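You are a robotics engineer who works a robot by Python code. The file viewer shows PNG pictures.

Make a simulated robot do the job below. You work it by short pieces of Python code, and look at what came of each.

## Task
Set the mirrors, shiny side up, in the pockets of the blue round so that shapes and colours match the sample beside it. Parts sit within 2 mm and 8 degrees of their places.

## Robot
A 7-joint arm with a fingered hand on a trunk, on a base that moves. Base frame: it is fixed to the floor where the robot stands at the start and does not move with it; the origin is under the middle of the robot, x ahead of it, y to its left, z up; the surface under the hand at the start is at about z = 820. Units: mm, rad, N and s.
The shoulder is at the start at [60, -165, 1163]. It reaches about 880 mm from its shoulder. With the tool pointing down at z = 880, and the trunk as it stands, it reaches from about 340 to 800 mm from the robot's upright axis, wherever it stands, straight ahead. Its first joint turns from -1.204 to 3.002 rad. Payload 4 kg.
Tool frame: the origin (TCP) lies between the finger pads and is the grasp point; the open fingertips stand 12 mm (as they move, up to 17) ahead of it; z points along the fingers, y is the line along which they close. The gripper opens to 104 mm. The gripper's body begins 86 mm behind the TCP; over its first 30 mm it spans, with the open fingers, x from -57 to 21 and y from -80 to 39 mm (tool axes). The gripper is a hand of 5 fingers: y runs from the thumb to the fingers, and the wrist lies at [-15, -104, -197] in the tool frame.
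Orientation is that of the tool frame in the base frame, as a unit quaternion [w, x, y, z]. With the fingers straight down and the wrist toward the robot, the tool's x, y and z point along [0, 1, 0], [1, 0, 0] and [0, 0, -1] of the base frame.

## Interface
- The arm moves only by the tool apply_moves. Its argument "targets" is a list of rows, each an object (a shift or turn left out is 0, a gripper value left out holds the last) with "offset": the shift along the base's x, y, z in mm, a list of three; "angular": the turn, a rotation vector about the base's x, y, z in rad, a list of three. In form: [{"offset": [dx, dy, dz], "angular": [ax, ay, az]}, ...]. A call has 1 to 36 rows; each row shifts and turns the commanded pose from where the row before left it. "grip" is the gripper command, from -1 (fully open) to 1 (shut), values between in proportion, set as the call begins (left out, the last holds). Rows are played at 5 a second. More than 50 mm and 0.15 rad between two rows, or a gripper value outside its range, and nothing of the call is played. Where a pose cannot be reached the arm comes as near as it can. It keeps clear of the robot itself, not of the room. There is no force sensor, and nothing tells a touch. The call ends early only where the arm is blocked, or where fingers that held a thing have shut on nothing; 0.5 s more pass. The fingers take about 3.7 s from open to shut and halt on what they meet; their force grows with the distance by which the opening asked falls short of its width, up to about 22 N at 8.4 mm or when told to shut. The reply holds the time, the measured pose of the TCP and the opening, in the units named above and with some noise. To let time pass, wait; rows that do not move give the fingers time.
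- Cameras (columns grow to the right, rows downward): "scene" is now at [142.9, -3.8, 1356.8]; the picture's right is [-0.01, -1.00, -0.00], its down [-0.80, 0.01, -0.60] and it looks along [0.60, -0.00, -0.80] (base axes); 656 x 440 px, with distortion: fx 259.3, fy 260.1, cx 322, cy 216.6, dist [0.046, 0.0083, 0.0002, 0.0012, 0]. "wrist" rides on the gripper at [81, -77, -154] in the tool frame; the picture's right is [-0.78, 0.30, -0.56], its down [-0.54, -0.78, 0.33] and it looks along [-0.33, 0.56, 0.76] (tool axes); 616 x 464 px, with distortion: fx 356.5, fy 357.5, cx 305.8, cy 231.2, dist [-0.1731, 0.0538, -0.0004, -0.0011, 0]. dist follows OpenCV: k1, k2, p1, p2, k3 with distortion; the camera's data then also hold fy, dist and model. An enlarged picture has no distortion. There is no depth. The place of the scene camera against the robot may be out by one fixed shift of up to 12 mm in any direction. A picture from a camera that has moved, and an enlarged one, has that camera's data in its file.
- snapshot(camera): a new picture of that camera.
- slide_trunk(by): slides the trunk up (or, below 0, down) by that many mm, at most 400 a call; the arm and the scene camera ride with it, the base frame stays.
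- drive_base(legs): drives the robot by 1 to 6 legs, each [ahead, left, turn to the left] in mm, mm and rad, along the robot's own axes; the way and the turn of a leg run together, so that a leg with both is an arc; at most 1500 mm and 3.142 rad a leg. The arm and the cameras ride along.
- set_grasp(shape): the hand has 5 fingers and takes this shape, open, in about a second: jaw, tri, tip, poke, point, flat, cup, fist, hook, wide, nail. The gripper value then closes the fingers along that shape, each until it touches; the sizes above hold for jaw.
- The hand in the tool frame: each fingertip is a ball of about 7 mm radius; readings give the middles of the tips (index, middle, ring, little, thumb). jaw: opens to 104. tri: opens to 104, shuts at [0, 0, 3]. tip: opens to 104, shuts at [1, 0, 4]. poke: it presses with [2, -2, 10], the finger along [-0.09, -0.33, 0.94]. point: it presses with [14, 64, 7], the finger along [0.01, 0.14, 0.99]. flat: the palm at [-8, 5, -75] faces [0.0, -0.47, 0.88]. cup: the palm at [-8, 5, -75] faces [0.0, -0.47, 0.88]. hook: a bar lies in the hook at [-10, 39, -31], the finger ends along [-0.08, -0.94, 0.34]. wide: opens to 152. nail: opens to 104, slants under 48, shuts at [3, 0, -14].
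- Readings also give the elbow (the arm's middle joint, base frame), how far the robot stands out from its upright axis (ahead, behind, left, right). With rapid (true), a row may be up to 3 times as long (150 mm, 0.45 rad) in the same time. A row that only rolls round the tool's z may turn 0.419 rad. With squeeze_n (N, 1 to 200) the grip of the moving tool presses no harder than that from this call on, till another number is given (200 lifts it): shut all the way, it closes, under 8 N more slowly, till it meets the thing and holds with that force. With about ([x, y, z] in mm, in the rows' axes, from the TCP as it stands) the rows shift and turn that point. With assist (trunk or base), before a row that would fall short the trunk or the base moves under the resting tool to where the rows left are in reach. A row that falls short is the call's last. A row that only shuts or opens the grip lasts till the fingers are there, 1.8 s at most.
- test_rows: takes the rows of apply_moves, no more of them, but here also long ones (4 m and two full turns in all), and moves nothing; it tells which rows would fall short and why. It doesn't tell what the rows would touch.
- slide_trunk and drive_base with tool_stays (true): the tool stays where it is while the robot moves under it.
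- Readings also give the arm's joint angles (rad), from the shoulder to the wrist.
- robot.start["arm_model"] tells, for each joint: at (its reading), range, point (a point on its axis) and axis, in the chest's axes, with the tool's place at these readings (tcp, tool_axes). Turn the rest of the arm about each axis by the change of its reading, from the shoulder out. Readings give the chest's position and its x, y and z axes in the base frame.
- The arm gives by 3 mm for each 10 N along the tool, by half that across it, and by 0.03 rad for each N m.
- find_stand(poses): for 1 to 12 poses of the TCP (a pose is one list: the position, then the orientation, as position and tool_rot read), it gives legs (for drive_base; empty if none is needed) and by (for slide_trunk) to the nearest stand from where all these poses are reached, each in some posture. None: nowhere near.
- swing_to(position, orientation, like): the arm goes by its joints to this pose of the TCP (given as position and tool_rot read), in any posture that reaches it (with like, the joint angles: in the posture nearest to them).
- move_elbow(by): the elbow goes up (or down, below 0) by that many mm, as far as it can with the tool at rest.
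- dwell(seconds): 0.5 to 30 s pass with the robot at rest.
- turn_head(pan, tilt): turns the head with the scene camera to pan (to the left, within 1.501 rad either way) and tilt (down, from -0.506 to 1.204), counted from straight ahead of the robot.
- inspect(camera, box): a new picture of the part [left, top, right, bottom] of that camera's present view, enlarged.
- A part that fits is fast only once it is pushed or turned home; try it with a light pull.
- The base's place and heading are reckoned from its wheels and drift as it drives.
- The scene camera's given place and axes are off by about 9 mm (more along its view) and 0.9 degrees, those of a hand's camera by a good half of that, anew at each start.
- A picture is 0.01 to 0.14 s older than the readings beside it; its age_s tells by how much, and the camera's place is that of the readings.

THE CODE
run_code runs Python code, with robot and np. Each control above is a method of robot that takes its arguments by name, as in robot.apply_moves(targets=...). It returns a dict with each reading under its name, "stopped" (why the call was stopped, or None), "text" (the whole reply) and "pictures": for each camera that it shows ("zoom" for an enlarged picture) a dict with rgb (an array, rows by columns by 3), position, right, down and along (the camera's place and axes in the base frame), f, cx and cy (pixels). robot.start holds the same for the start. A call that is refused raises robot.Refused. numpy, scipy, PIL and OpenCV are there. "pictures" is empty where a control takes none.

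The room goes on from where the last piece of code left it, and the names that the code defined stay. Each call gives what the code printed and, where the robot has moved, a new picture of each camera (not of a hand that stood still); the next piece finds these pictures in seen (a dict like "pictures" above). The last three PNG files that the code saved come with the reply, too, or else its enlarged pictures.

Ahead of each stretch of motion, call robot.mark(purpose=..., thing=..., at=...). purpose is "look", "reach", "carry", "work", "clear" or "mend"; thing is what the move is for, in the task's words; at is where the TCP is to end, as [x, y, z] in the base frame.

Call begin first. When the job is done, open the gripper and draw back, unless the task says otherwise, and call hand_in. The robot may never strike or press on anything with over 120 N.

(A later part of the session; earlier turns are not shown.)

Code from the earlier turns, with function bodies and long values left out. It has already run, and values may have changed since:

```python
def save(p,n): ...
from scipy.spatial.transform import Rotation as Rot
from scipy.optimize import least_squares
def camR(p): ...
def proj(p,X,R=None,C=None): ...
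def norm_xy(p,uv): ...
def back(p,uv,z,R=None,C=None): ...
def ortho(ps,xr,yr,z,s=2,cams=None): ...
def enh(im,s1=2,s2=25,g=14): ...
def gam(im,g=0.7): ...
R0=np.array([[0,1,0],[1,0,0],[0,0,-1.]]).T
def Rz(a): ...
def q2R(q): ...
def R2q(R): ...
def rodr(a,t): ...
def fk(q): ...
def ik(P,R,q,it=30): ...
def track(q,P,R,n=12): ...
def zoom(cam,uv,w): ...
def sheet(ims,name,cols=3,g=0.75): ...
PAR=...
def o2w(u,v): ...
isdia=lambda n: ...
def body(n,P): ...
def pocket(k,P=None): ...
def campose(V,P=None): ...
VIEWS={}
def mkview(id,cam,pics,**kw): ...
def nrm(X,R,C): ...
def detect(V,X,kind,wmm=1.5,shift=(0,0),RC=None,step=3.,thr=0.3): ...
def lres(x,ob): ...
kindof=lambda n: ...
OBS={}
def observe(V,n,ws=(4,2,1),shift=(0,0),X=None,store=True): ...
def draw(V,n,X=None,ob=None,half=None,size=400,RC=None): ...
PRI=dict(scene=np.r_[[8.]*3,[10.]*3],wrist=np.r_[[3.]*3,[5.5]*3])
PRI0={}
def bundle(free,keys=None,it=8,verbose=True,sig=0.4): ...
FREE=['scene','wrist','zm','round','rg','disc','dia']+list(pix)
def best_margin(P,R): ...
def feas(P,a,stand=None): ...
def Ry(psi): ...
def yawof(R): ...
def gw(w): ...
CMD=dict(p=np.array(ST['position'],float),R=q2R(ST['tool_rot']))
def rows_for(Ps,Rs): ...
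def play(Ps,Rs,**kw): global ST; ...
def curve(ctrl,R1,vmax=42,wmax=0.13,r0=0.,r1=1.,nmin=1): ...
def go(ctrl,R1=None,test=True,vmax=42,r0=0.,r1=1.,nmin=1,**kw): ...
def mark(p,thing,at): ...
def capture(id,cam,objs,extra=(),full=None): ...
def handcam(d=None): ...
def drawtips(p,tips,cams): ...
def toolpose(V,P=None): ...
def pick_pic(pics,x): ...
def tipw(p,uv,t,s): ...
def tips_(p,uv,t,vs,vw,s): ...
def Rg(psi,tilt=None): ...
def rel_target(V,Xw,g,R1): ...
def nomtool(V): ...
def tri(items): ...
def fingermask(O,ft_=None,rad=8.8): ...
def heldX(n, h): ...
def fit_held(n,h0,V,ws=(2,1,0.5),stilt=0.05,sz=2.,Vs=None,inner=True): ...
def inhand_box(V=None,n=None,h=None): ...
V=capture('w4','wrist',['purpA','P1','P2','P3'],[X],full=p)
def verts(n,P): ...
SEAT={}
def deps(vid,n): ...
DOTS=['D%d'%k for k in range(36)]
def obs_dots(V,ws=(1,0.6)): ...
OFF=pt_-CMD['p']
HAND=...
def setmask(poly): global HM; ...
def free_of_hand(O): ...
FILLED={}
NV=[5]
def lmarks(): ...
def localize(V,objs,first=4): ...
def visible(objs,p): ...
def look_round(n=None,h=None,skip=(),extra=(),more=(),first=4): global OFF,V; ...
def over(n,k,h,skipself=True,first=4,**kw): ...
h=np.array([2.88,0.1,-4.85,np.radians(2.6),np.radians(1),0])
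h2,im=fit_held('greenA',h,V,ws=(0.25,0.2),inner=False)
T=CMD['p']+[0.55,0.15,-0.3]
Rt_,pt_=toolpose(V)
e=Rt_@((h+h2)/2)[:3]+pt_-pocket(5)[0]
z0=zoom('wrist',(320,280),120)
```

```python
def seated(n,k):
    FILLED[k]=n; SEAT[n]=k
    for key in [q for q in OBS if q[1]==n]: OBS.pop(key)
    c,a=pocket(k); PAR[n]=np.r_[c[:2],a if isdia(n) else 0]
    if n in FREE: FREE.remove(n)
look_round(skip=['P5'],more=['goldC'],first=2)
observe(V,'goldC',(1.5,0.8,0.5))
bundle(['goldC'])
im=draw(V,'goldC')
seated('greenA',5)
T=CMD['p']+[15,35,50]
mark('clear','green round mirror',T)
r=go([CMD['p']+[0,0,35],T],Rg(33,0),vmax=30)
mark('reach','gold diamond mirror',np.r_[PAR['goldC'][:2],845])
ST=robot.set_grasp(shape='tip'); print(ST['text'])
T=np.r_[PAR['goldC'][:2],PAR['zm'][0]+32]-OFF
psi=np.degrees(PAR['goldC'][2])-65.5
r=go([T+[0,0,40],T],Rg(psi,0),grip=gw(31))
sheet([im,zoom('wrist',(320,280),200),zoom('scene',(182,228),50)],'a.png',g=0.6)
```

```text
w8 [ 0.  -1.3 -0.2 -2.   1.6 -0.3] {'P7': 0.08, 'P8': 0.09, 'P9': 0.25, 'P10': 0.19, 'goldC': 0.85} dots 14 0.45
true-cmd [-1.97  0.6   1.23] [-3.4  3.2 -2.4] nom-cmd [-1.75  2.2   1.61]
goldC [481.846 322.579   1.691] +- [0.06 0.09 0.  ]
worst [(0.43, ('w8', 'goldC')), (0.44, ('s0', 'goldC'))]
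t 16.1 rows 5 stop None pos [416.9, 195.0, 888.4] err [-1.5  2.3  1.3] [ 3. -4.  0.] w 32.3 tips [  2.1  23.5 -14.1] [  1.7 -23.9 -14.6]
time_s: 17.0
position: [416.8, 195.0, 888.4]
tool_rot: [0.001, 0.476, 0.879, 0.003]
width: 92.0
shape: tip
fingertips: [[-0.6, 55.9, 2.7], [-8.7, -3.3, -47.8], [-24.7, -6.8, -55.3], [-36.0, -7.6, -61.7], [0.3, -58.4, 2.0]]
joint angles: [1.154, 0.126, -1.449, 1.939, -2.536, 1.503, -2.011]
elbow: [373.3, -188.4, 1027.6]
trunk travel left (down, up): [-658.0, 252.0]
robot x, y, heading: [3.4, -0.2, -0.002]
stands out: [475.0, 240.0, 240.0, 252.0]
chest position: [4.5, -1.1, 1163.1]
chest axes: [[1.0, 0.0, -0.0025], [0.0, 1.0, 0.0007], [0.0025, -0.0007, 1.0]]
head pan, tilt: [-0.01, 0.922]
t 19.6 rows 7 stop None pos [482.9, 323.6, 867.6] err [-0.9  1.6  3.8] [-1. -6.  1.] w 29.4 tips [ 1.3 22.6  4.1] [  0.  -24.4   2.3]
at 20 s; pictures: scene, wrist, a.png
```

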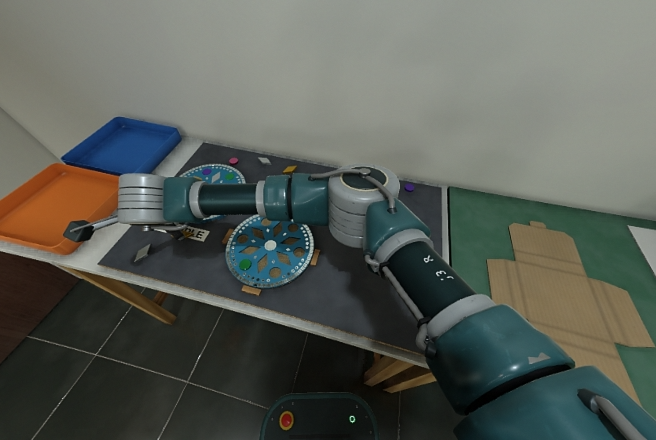

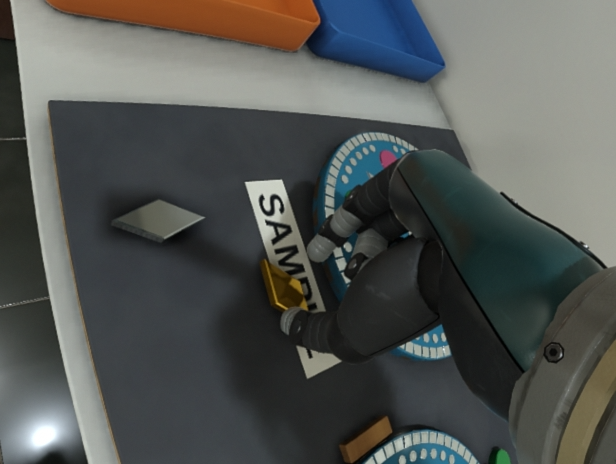

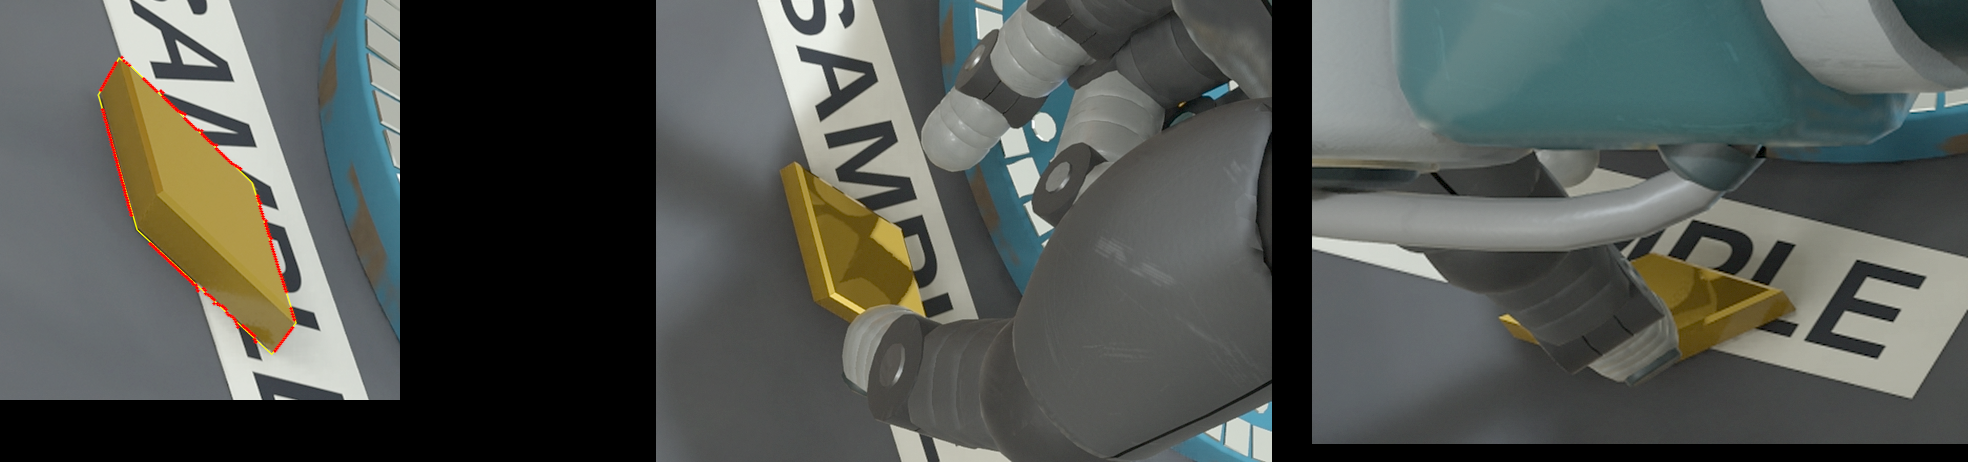

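```python
HAND_T=[(616,255),(500,185),(440,146),(400,148),(358,178),(335,205),(312,232),(303,250),(310,263),(324,265),(342,252),(342,275),(346,290),(335,310),(308,310),(292,303),(278,314),(279,332),(290,343),(325,350),(342,365),(365,364),(440,330),(460,385),(505,425),(510,464),(616,464)]
setmask(HAND_T)
FDIR=[np.array([0.05,0.45,-0.9]),np.array([-0.05,-0.55,-0.83])]
def look_table(objs,first=4,fit=()):
    global V,OFF
    p=robot.snapshot(camera='wrist')['pictures']['wrist']
    vid='w%d'%NV[0]; NV[0]+=1
    V=capture(vid,'wrist',visible(list(objs)+lmarks()+DOTS,p),full=p); PRI[vid]=np.r_[[1.5]*3,[2.]*3]
    localize(V,V['vis'],first)
    for w in(1,0.5,0.35):
        for n in objs:
            OBS.pop((vid,n),None)
            ob=detect(V,verts(n,PAR),'hull',w) if n in V['vis'] else None
            if ob is None: continue
            m=free_of_hand(ob[2])&fingermask(ob[2]); ob=tuple(a[m] for a in ob)
            if len(ob[0])>15: OBS[(vid,n)]=ob
        bundle([vid]+list(fit),it=3,verbose=False,sig=w+0.1)
    Rt_,pt_=toolpose(V); OFF=pt_-CMD['p']; print('true-cmd',OFF.round(2),(Rot.from_matrix(Rt_@CMD['R'].T).as_rotvec()*1000).round(1),'nom-cmd',(nomtool(V)[1]-CMD['p']).round(2))
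    return V
def intool(n,V):
    Rt_,pt_=toolpose(V); Rb=Rt_.T@Rz(PAR[n][2]); t=[Rt_[2,1],-Rt_[2,0]]; M=R0@Rot.from_rotvec([*t,0]).as_matrix().T@Rb
    return np.r_[(np.r_[PAR[n][:2],PAR['zm']]-pt_)@Rt_,t,np.arctan2(M[1,0],M[0,0])]
V=look_table(['goldC','silvC'],fit=['goldC','silvC'])
WV=[k for k in VIEWS if k[0]=='w']
PRI['dia']=np.array([9,9,0.05,.1,.1]);PRI0['dia']=np.array([25,11,8,1,1.2])
bundle(FREE+WV+['s1','s2','dot'],verbose=False,it=6)
for k in['scene','wrist','zm','round','rg','disc','dia','dot','goldC','silvC']+WV: print(k,PAR[k])
ht=intool('goldC',V); print(ht)
_,im=fit_held('goldC',ht,V,ws=(0.5,0.3),inner=False)
z=zoom('wrist',(310,285),160)
sheet([im,draw(V,'silvC',size=600),drawtips(z,np.array(ST['fingertips'])[[0,4]],[handcam()])],'a.png')
```

```text
w9 [ 1.2 -0.2 -0.5 -4.1  2.2 -3.8] {'goldC': 1.08, 'silvC': 1.47} dots 2 0.485
true-cmd [-2.03  0.87  1.74] [-1.8 -5.1  0.5] nom-cmd [-2.52  2.23  1.97]
scene [ -0.227  -6.739 -12.558 -10.657   9.669  -2.397]
wrist [-2.723  5.937 -7.973 -3.239 -4.281  3.267]
zm [833.179]
round [448.124 111.052  -0.273   9.995]
rg [47.002 26.381 12.118 70.    13.06   3.824  0.   ]
disc [12.527  7.964  0.886  1.324]
dia [24.94  11.387  7.989  1.054  1.167]
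dot [85.503  3.528 -0.063  7.494]
goldC [482.197 323.042   1.68 ]
silvC [435.891 394.379  -0.375]
w0 [ 0.182  0.937  0.102 -0.927 -0.108  1.248]
w1 [-0.148 -0.993 -0.564  0.573  0.032  0.711]
w2 [ 0.427  1.155  0.78   0.898 -0.674 -0.385]
w3 [-0.368  0.591  0.327  0.244 -0.552  0.406]
w4 [-0.404 -0.465 -0.587  0.877 -0.113 -0.24 ]
w5 [ 0.163 -0.488 -0.324  2.34  -0.092 -0.094]
w6 [-0.222 -0.407 -0.165  1.893  1.267  0.621]
w7 [-0.004 -0.757 -0.037 -2.06   1.413  0.04 ]
w8 [-0.023 -0.833 -0.094 -1.765  1.222  0.162]
w9 [ 0.864 -0.281 -0.01  -1.512  0.834 -2.248]
[-0.297 -0.127 32.522  0.003  0.004  1.132]
held goldC [-0.19 -0.27 32.16] [-0.7  0.5 65.1] +- [0.21 0.2  0.4 ] [0.9 1.2 0.8] med 0.18 230
at 20 s; pictures: a.png
```

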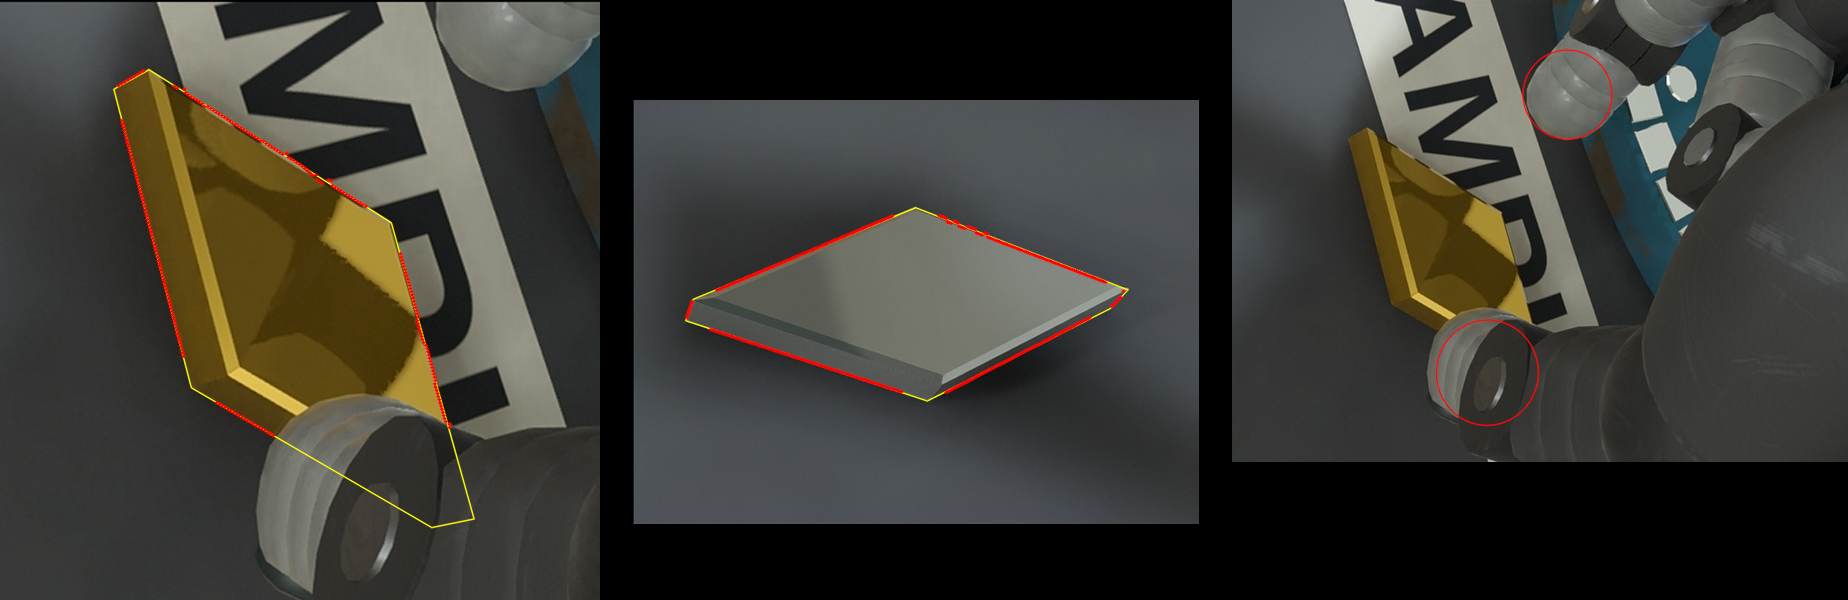

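```python
GP=np.array([1.2,-0.4,12.2])
def aim(Xw,g,R1):
    """commanded pose that puts tool point g at Xw with true orientation R1, from the last measured view"""
    Rt_,pt_=toolpose(V)
    return CMD['p']+(Xw-R1@g-pt_), R1@Rt_.T@CMD['R']
n='goldC'; psi=np.degrees(PAR[n][2])-65.4
T,R1=aim(np.r_[PAR[n][:2],PAR['zm']],GP,Rg(psi,1))
mark('reach','gold diamond mirror',T)
r=go([T+[0,0,8],T],R1,vmax=14)
V=look_table(['goldC','silvC'],first=2)
ht=intool(n,V); print(ht)
sheet([draw(V,n,size=600),zoom('wrist',(310,285),160),zoom('scene',(182,232),40)],'a.png')
```

```text
t 20.7 rows 4 stop None pos [482.5, 321.7, 847.3] err [-2.3  1.   3.8] [ 4. -1.  3.] w 29.5 tips [ 1.3 22.6  4.1] [  0.3 -23.    3.1]
w10 [ 0.3 -0.5 -0.4 -1.7  1.3 -1.6] {'goldC': 0.34, 'silvC': 0.57} dots 2 0.475
true-cmd [-3.01  1.44  3.32] [3.7 0.8 2.1] nom-cmd [-3.02  2.4   3.86]
[ 0.49   0.616 13.64   0.015 -0.008  1.14 ]
at 21 s; pictures: scene, wrist, a.png
```

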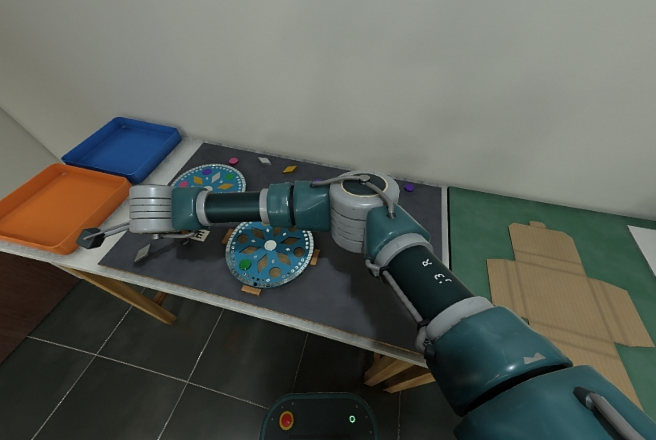

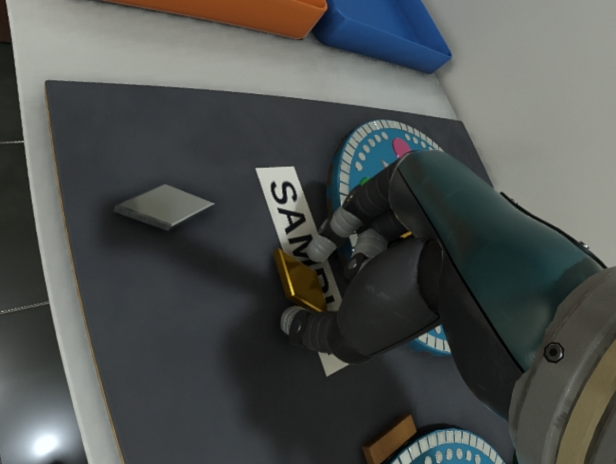

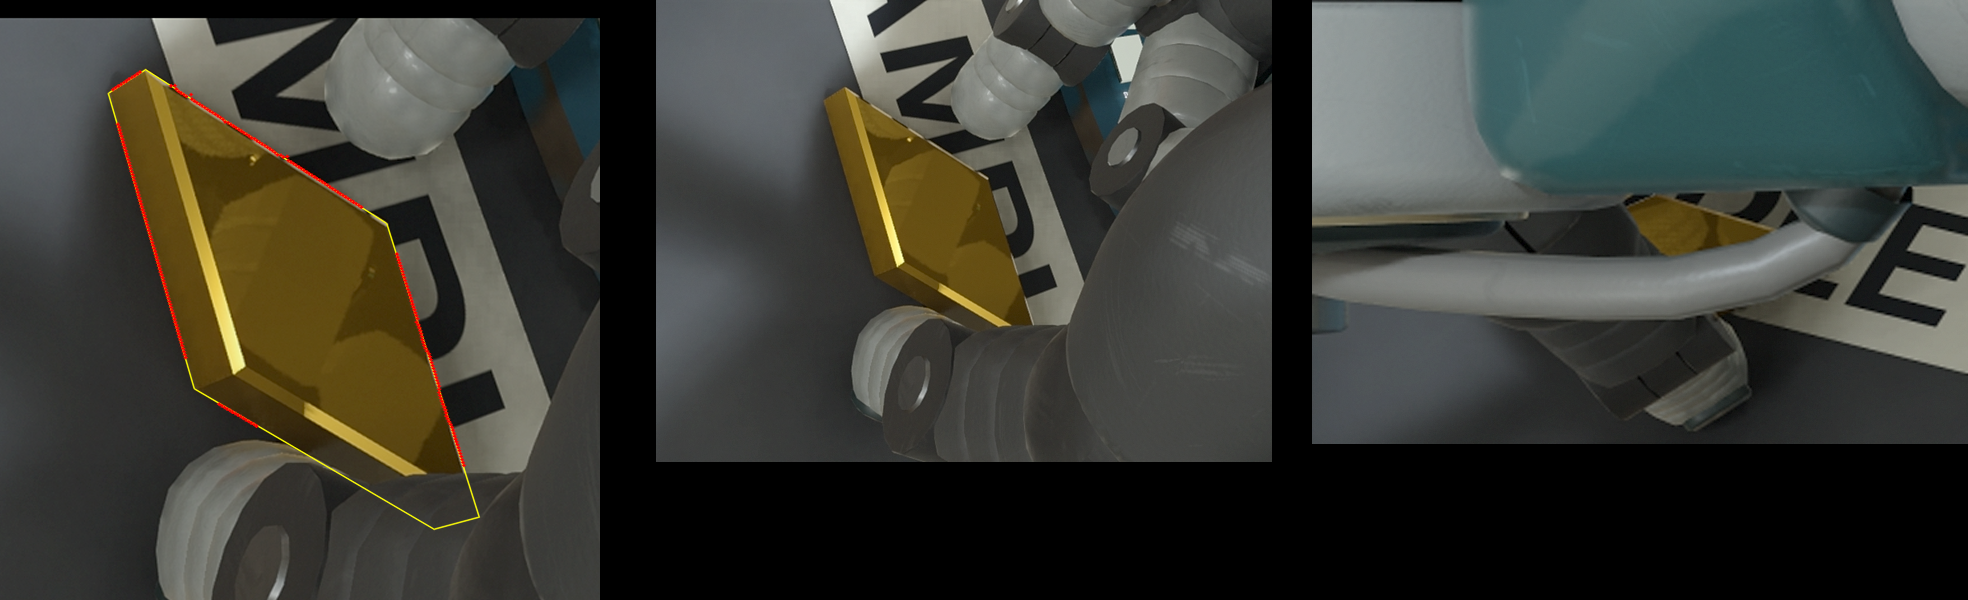

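```python
T,_=aim(np.r_[PAR[n][:2],PAR['zm']],GP,Rg(psi,1))
mark('reach','gold diamond mirror',T)
r=play([T]*5,[CMD['R']]*5,grip=1,squeeze_n=5)
V=look_table(['silvC'],first=2)
ht=intool(n,V); print(ht)
h,im=fit_held(n,ht,V,ws=(1.5,0.7,0.3),inner=False,sz=0.3)
sheet([im,zoom('wrist',(310,285),160),zoom('scene',(182,232),40)],'a.png')
```

```text
t 22.2 rows 5 stop None pos [482.7, 321.3, 847.8] err [-3.3  0.6  5.7] [3. 6. 4.] w 9.2 tips [ 0.9 10.3  4.1] [ -0.7 -19.6   3.8]
w11 [ 0.4 -0.5  0.4 -0.1 -0.5 -0.4] {'silvC': 0.42} dots 3 0.48
true-cmd [-4.03  0.9   5.58] [6.4 3.6 3.5] nom-cmd [-4.49  1.49  5.15]
[ 0.971  0.76  14.494  0.014 -0.012  1.139]
Traceback (most recent call last):
  File "code34", line 7, in <module>
    h,im=fit_held(n,ht,V,ws=(1.5,0.7,0.3),inner=False,sz=0.3)
         ~~~~~~~~^^^^^^^^^^^^^^^^^^^^^^^^^^^^^^^^^^^^^^^^^^^^
  File "code24", line 17, in fit_held
    X=heldX(n,h); ob=detect(V,X,'hull',w,RC=RC); m=fingermask(ob[2],ft_); ob=tuple(a[m] for a in ob)
                                                              ~~^^^
TypeError: 'NoneType' object is not subscriptable
at 22 s; pictures: scene, wrist, 658_zoom.png, 659_zoom.png
```

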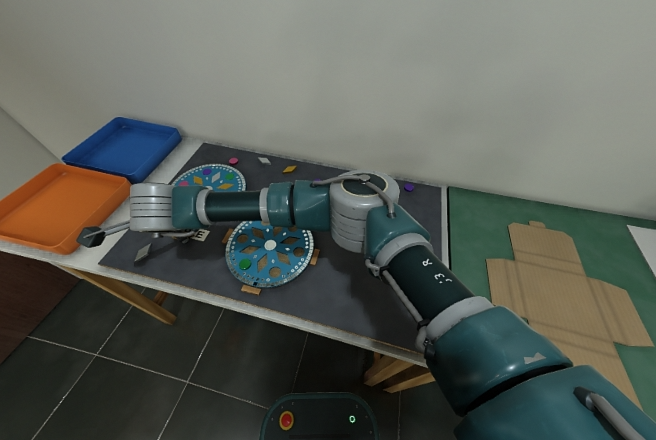

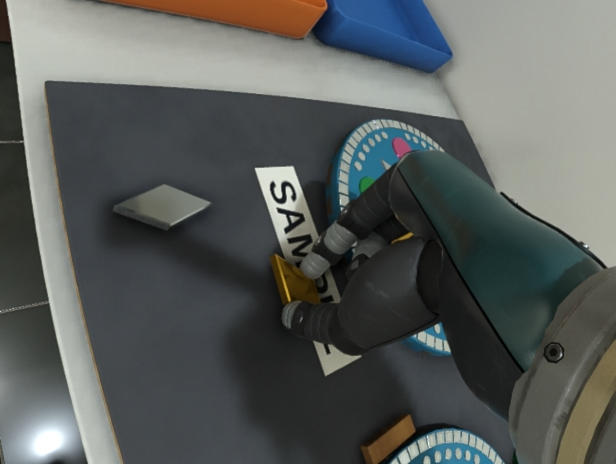

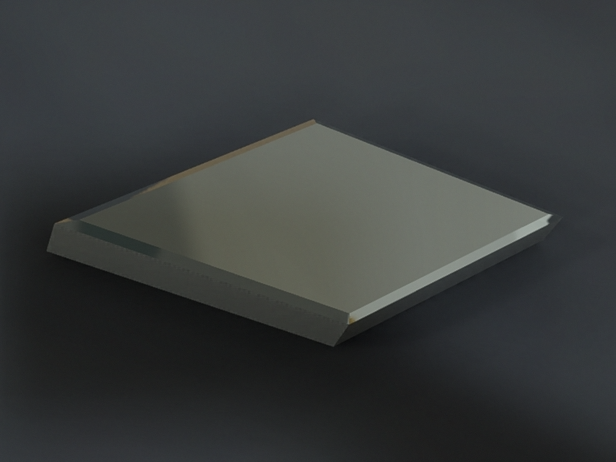

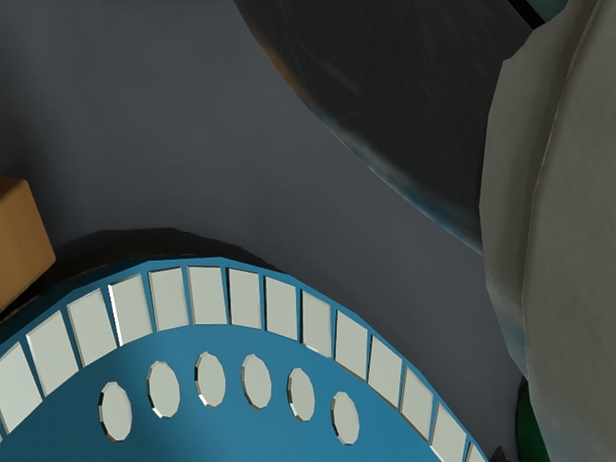

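```python
V['pics']+= [zoom('wrist',(298,285),120)]
h,im=fit_held(n,ht,V,ws=(3,1.5,0.7,0.3),inner=False,sz=0.3)
z=zoom('wrist',(305,290),130)
sheet([im,drawtips(z,np.array(ST['fingertips'])[[0,4]],[handcam()]),zoom('scene',(186,238),30)],'a.png')
print(ST['text'])
```

```text
held goldC [ 4.54  1.21 14.49] [-0.8 -0.2 66.2] +- [0.15 0.18 0.28] [1.2 0.9 0.8] med 0.38 143
time_s: 22.2
position: [482.7, 321.3, 847.8]
tool_rot: [-0.002, 0.492, 0.871, 0.007]
width: 9.2
shape: tip
fingertips: [[0.9, 10.3, 4.1], [-9.1, -3.6, -49.8], [-25.3, -7.0, -59.1], [-36.6, -8.5, -64.5], [-0.7, -19.6, 3.8]]
joint angles: [1.281, -0.237, -1.627, 1.293, -2.435, 1.176, -1.995]
elbow: [371.6, -67.5, 1068.4]
joints allow a turn about the tool's z of: [0.524, -0.698]
trunk travel left (down, up): [-658.0, 252.0]
robot x, y, heading: [3.4, -0.2, -0.002]
stands out: [535.0, 240.0, 360.0, 240.0]
chest position: [1.6, 1.5, 1163.2]
chest axes: [[1.0, 0.0, -0.0012], [0.0, 1.0, 0.0005], [0.0012, -0.0005, 1.0]]
head pan, tilt: [-0.01, 0.922]
at 22 s; pictures: a.png
```

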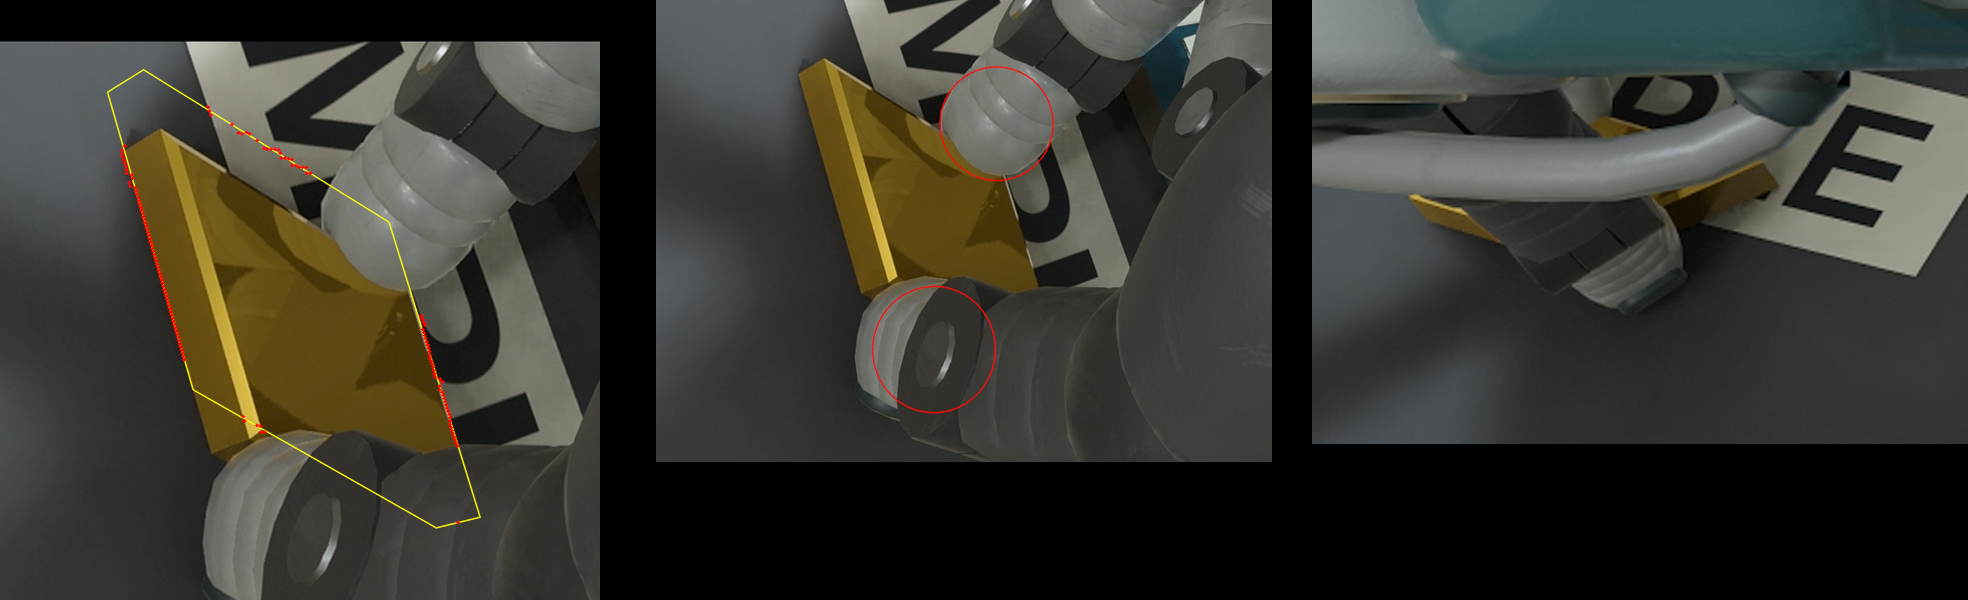

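```python
h=ht.copy(); h[:2]=[1.5,-4.5]
h,im0=fit_held(n,h,V,ws=(1.5,0.7,0.3),inner=False,sz=0.3)
mark('carry','gold diamond mirror',pocket(10)[0])
p=CMD['p']
r=play([p+[0,0,z] for z in(2,5,9,12)],[CMD['R']]*4)
V=look_table(['silvC'],first=2)
V['pics']+= [zoom('wrist',(298,285),120)]
print(intool(n,V))
h,im=fit_held(n,h,V,ws=(2,1.5,0.7,0.3),inner=False)
z=zoom('wrist',(305,290),130)
sheet([im0,im,drawtips(z,np.array(ST['fingertips'])[[0,4]],[handcam()]),zoom('scene',(183,236),30)],'a.png',2)
```

```text
held goldC [ 0.8  -3.02 14.53] [ 0.2 -1.2 65.2] +- [0.15 0.21 0.29] [1.2 1.1 0.9] med 0.13 169
t 23.5 rows 4 stop None pos [484.4, 321.5, 856.3] err [-1.6  0.8  2.2] [ 4. -4.  1.] w 9.7 tips [1.6 5.  2.3] [  0.  -10.7   1.2]
w12 [-0.4 -0.6  0.4 -0.   0.2 -0.8] {'silvC': 0.42} dots 0 0.0
true-cmd [-1.6   0.86  1.96] [ 5.  -2.9  2.3] nom-cmd [-1.21  1.58  1.58]
[ 2.266 -1.536 22.836  0.019 -0.007  1.14 ]
held goldC [ 5.64 -7.57  5.31] [-1.7 -2.5 66.9] +- [0.27 0.56 0.96] [2.6 2.8 1.6] med 0.34 72
at 23 s; pictures: scene, wrist, a.png
```

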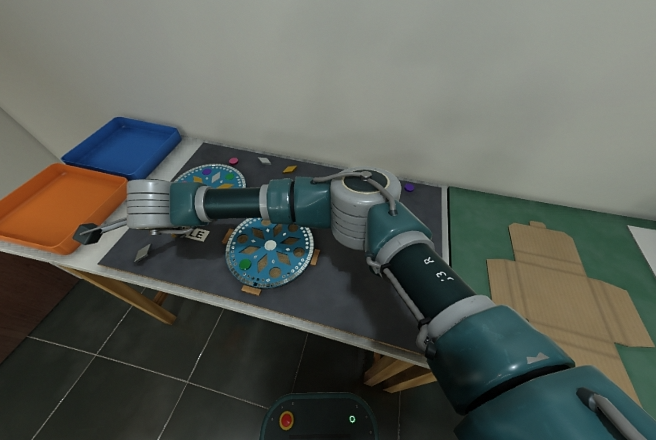

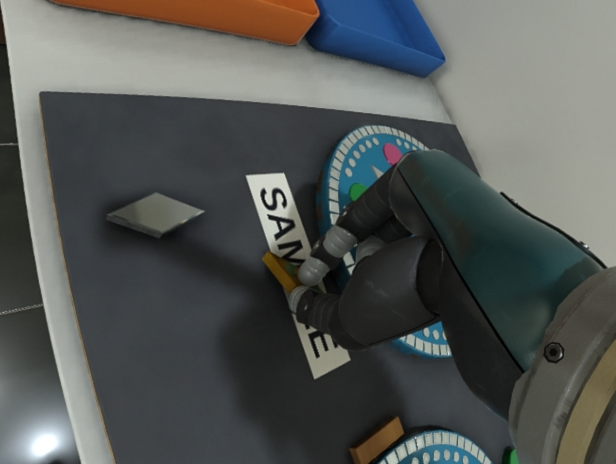

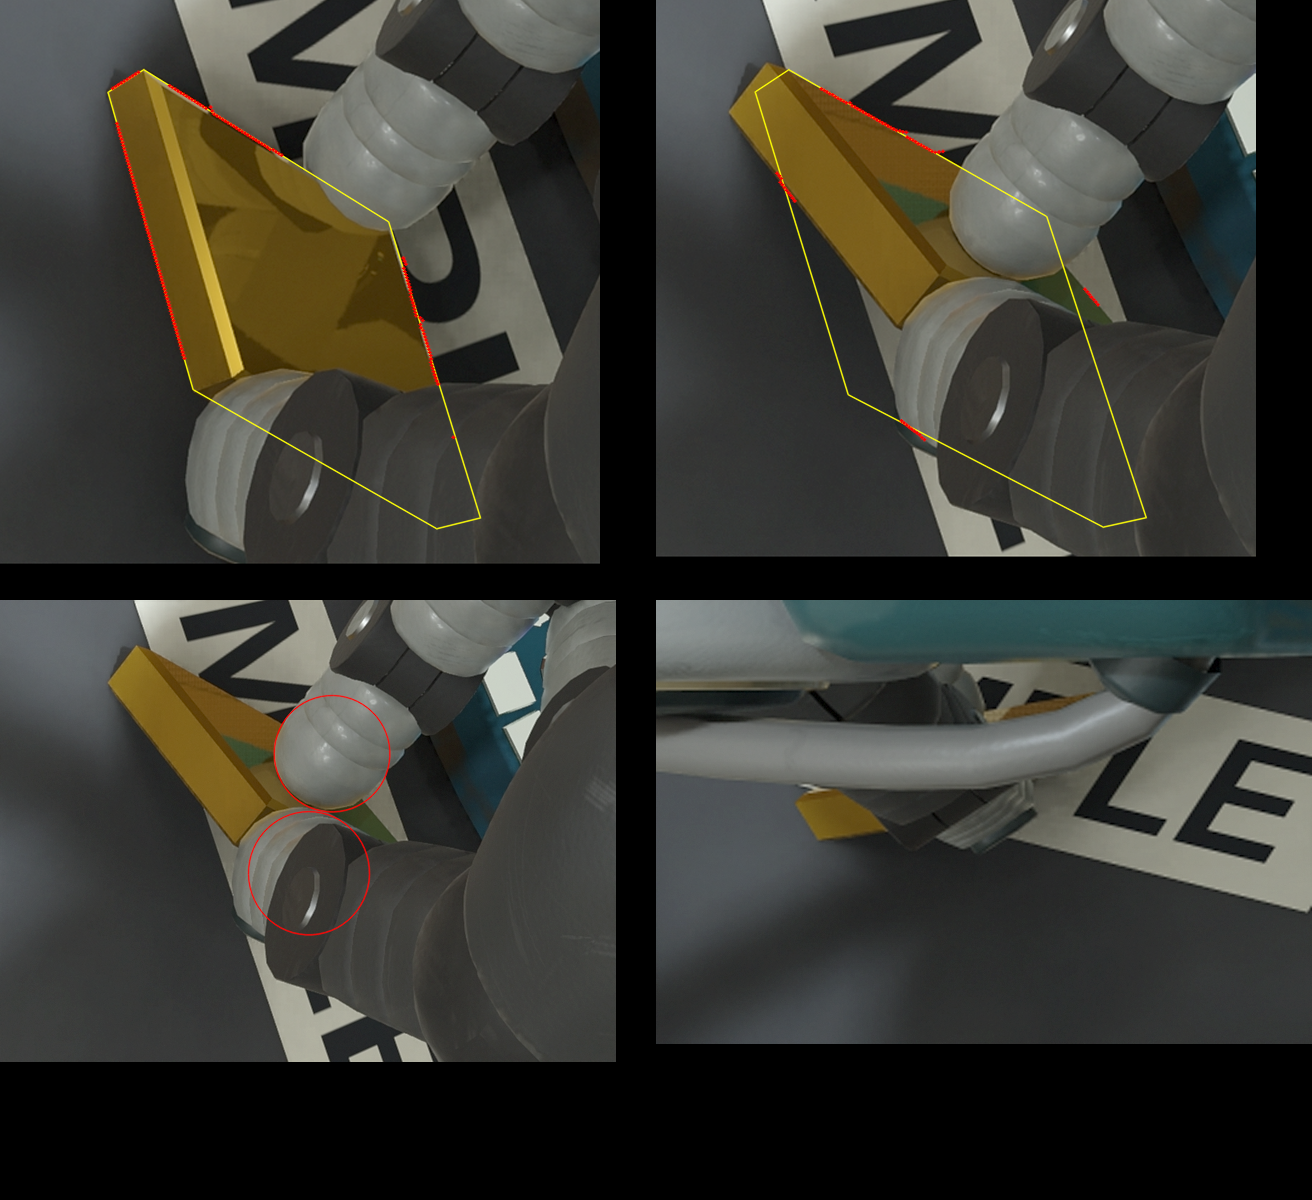

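```python
# corners read in the last enlarged picture z
pts=np.array([(108,683-600),(138,646-600),(238,845-600),(266,805-600)],float)
X=heldX(n,ht); uv=proj(z,X,*handcam()); print(uv[:8].round())
i0=int(np.argmin(uv[:4,1])); i1=int(np.argmin(np.linalg.norm(uv[:4]-[210,260],axis=1))); print(i0,i1)
def fn(h):
    uv=proj(z,heldX(n,h),*handcam()); j=(i1+2)%4; k=(i0+2)%4
    def dl(a,b,o): d=(uv[b]-uv[a])/np.linalg.norm(uv[b]-uv[a]); e=np.array(o)-uv[a]; return e[0]*d[1]-e[1]*d[0]
    return np.r_[(uv[[i0,i0+4,i1,i1+4]]-pts).ravel(),dl(i0+8,j+8,(281,122)),dl(j+8,k+8,(364,201)),dl(j+8,k+8,(397,240))]
s=least_squares(fn,[1,-3,12,0.7,0,1.14]); print(s.x,np.degrees(s.x[3:]),s.fun.round(1))
Rt_,pt_=toolpose(V); print((heldX(n,s.x)@Rt_.T+pt_)[:8,2]-PAR['zm'])
```

```text
[[152.  48.]
 [214. 262.]
 [388. 364.]
 [324. 156.]
 [179.  31.]
 [243. 250.]
 [421. 355.]
 [354. 143.]]
0 1
[ 0.52   1.981 19.25   0.62  -0.02   1.215] [35.498 -1.126 69.618] [-0.2  1.   0.3 -0.  -3.1 -1.   2.5  0.6 -0.5 -0.1 -0.2]
[-1.533  9.626  8.814 -2.345  4.095 15.255 14.443  3.283]
at 23 s; pictures: none, as the robot has not moved
```

```python
p=CMD['p']
mark('mend','gold diamond mirror',p+[0,0,14])
r=play([p,p,p,p,p+[0,0,3],p+[0,0,10],p+[0,0,14]],[CMD['R']]*7,grip=gw(40))
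ST=robot.set_grasp(shape='nail'); print(ST['width'],ST['position'])
z=zoom('wrist',(290,285),160); sheet([z,zoom('scene',(183,234),40)],'a.png')
```

```text
t 26.5 rows 7 stop None pos [483.5, 322.8, 870.1] err [-2.5  2.1  2. ] [ 3. -3. -1.] w 40.2 tips [ 0.3 26.8  4.4] [  0.6 -27.7   3.6]
96.9 [483.3, 322.8, 869.7]
at 28 s; pictures: scene, wrist, a.png
```

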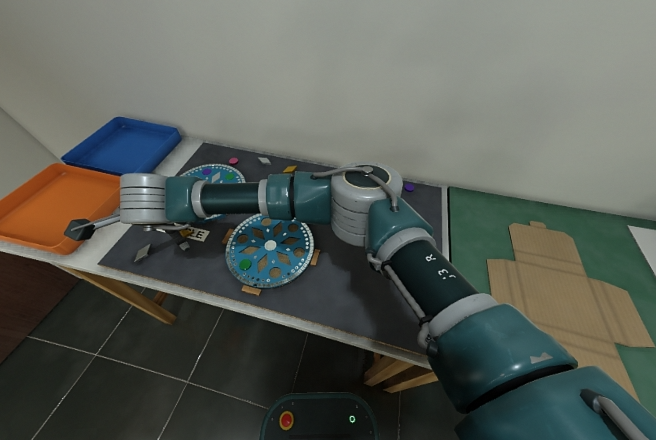

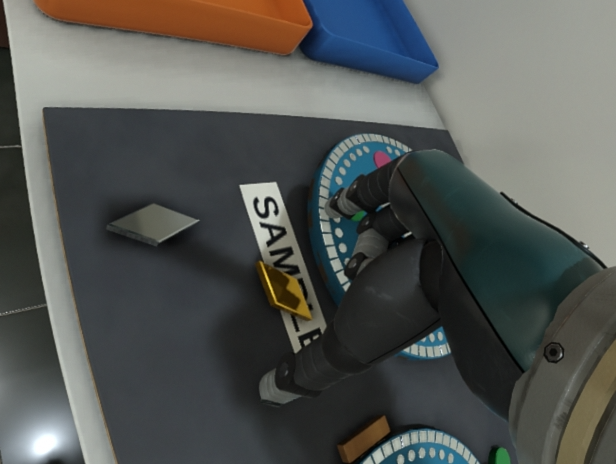

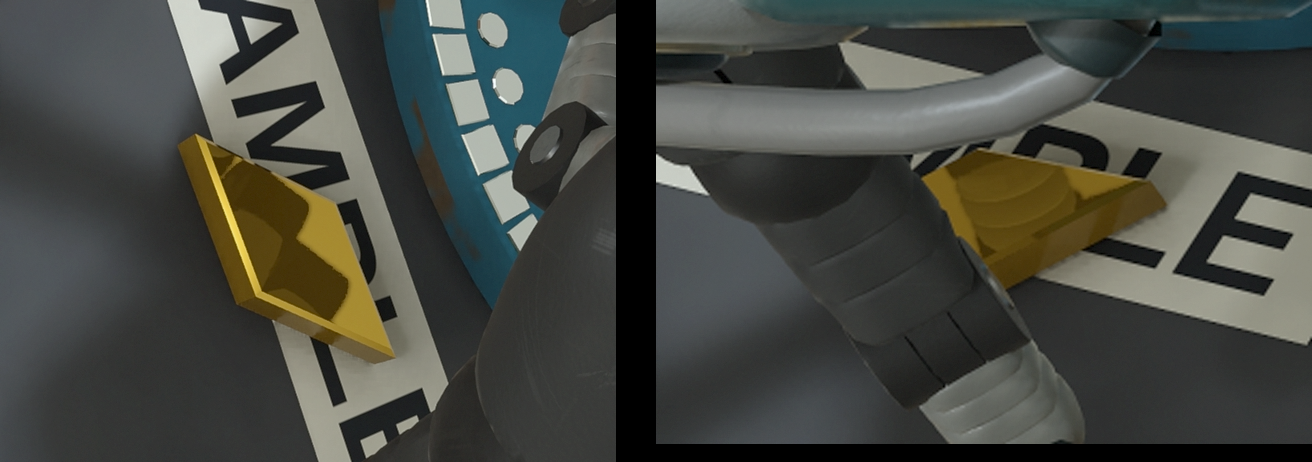

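```python
def forget(n):
    for key in [q for q in OBS if q[1]==n]: OBS.pop(key)
forget(n)
setmask([(616,255),(500,185),(440,146),(400,148),(320,200),(342,275),(335,315),(255,380),(265,410),(370,388),(440,335),(505,425),(510,464),(616,464)])
V=look_table(['silvC'],first=2)
R_,C_=campose(V); a,b=back(z,[(179,146),(378,364)],PAR['zm'][0],R_,C_); print(a,b,np.linalg.norm(a-b))
PAR[n]=np.r_[((a+b)/2)[:2],np.arctan2(*(a-b)[1::-1])]
V=look_table([n,'silvC'],first=1,fit=[n]); print(PAR[n],intool(n,V)); im=draw(V,n,size=600)
setmask(HAND); FDIR=[np.array([0,0.85,-0.5]),np.array([-0.15,-0.98,-0.1])]
GP=np.array([2.5,-0.4,-4.9]); TILT=1.6
psi=np.degrees(PAR[n][2])-65.4
T,R1=aim(np.r_[PAR[n][:2],PAR['zm']],GP,Rg(psi))
mark('reach','gold diamond mirror',T)
p=CMD['p']; rv=Rot.from_matrix(R1@CMD['R'].T).as_rotvec()
sz=[.01,.03,.06,.1,.14,.19,.25,.32,.41,.52,.66,.82,.95,1]; sx=np.clip(np.arange(1,15)/10,0,1)
r=play([p+(T-p)*[a,a,b] for a,b in zip(sx,sz)],[Rot.from_rotvec(rv*a).as_matrix()@CMD['R'] for a in sx],grip=gw(31))
V=look_table([n,'silvC'],first=2)
ht=intool(n,V); print(ht)
sheet([im,draw(V,n,size=600),zoom('wrist',(315,280),160)],'a.png')
```

```text
w13 [ 0.2 -0.1  0.2 -0.7 -1.2 -0.1] {'silvC': 0.55} dots 4 0.42500000000000004
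true-cmd [-2.64  1.54  0.76] [ 3.9 -1.3  1.1] nom-cmd [-3.01  1.73  0.37]
[480.278 347.41  833.179] [491.131 298.142 833.179] 50.44951805533966
w14 [-0.2 -0.6  0.2  1.5 -3.4  0. ] {'goldC': 2.35, 'silvC': 0.65} dots 4 0.43000000000000005
true-cmd [-2.61  1.56  0.71] [ 3.5 -1.2  0.9] nom-cmd [-3.    1.72  0.37]
[485.013 323.243   1.777] [-0.209  1.331 35.617  0.017 -0.007  1.237]
t 33.9 rows 14 stop None pos [489.1, 321.3, 828.9] err [-0.4  1.3  1.3] [ 0. -5.  1.] w 30.8 tips [  1.2  23.7 -14.7] [  2.3 -23.2 -14.8]
w15 [-0.2 -1.9 -0.3 -0.2  0.  -1.6] {'goldC': 0.39, 'silvC': 0.67} dots 0 0.0
true-cmd [-1.52  0.56  0.93] [ 0.5 -3.4  0.2] nom-cmd [-1.29  2.69  1.28]
[ 3.932 -0.694 -4.702  0.028  0.004  1.142]
at 34 s; pictures: scene, wrist, a.png
```

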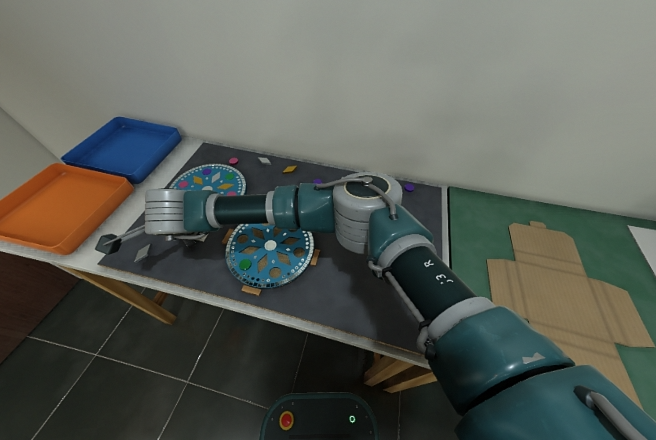

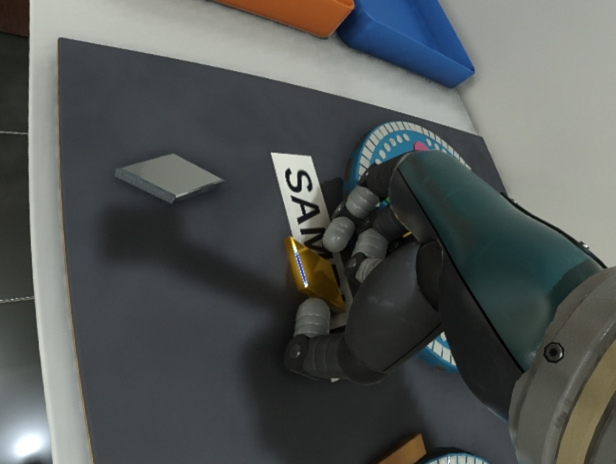

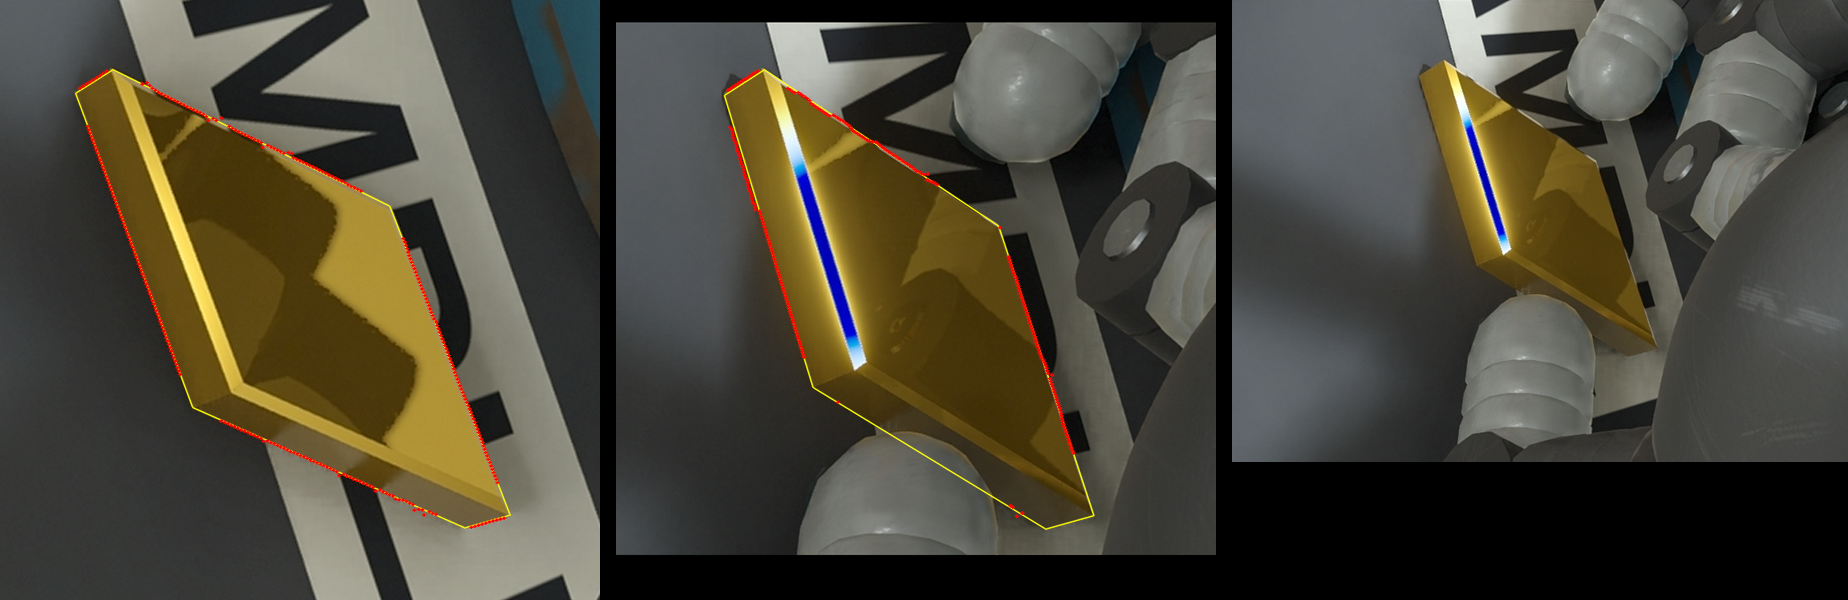

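```python
GC=np.array([2.5,-0.4,-5.6])
T,_=aim(np.r_[PAR[n][:2],PAR['zm']],GC,Rg(psi))
mark('reach','gold diamond mirror',T)
r=play([T]*4,[CMD['R']]*4,grip=1,squeeze_n=5)
V=look_table(['silvC'],first=2); V['pics']+=[zoom('wrist',(315,275),125)]
ht=intool(n,V); print(ht)
h,im=fit_held(n,ht,V,ws=(2,1.5,0.7,0.3),inner=False,sz=0.5)
sheet([im,V['pics'][-1]],'a.png')
```

```text
t 35.2 rows 4 stop None pos [488.4, 322.0, 828.8] err [-0.1  1.   2.1] [ 0. -5.  1.] w 17.1 tips [  2.9  15.6 -14.3] [  2.5 -17.1 -14.9]
w16 [-0.1  0.3 -0.7  0.2 -0.  -0.1] {'silvC': 0.65} dots 0 0.0
true-cmd [-0.37  1.02  1.01] [-1.1 -3.4 -0.5] nom-cmd [-0.25  0.75  1.73]
[ 2.778 -1.611 -5.567  0.027  0.005  1.143]
held goldC [ 3.74 -0.07 -5.65] [ 1.3  0.1 64.1] +- [0.23 0.27 0.4 ] [0.6 0.9 0.7] med 0.31 232
at 35 s; pictures: scene, wrist, a.png
```

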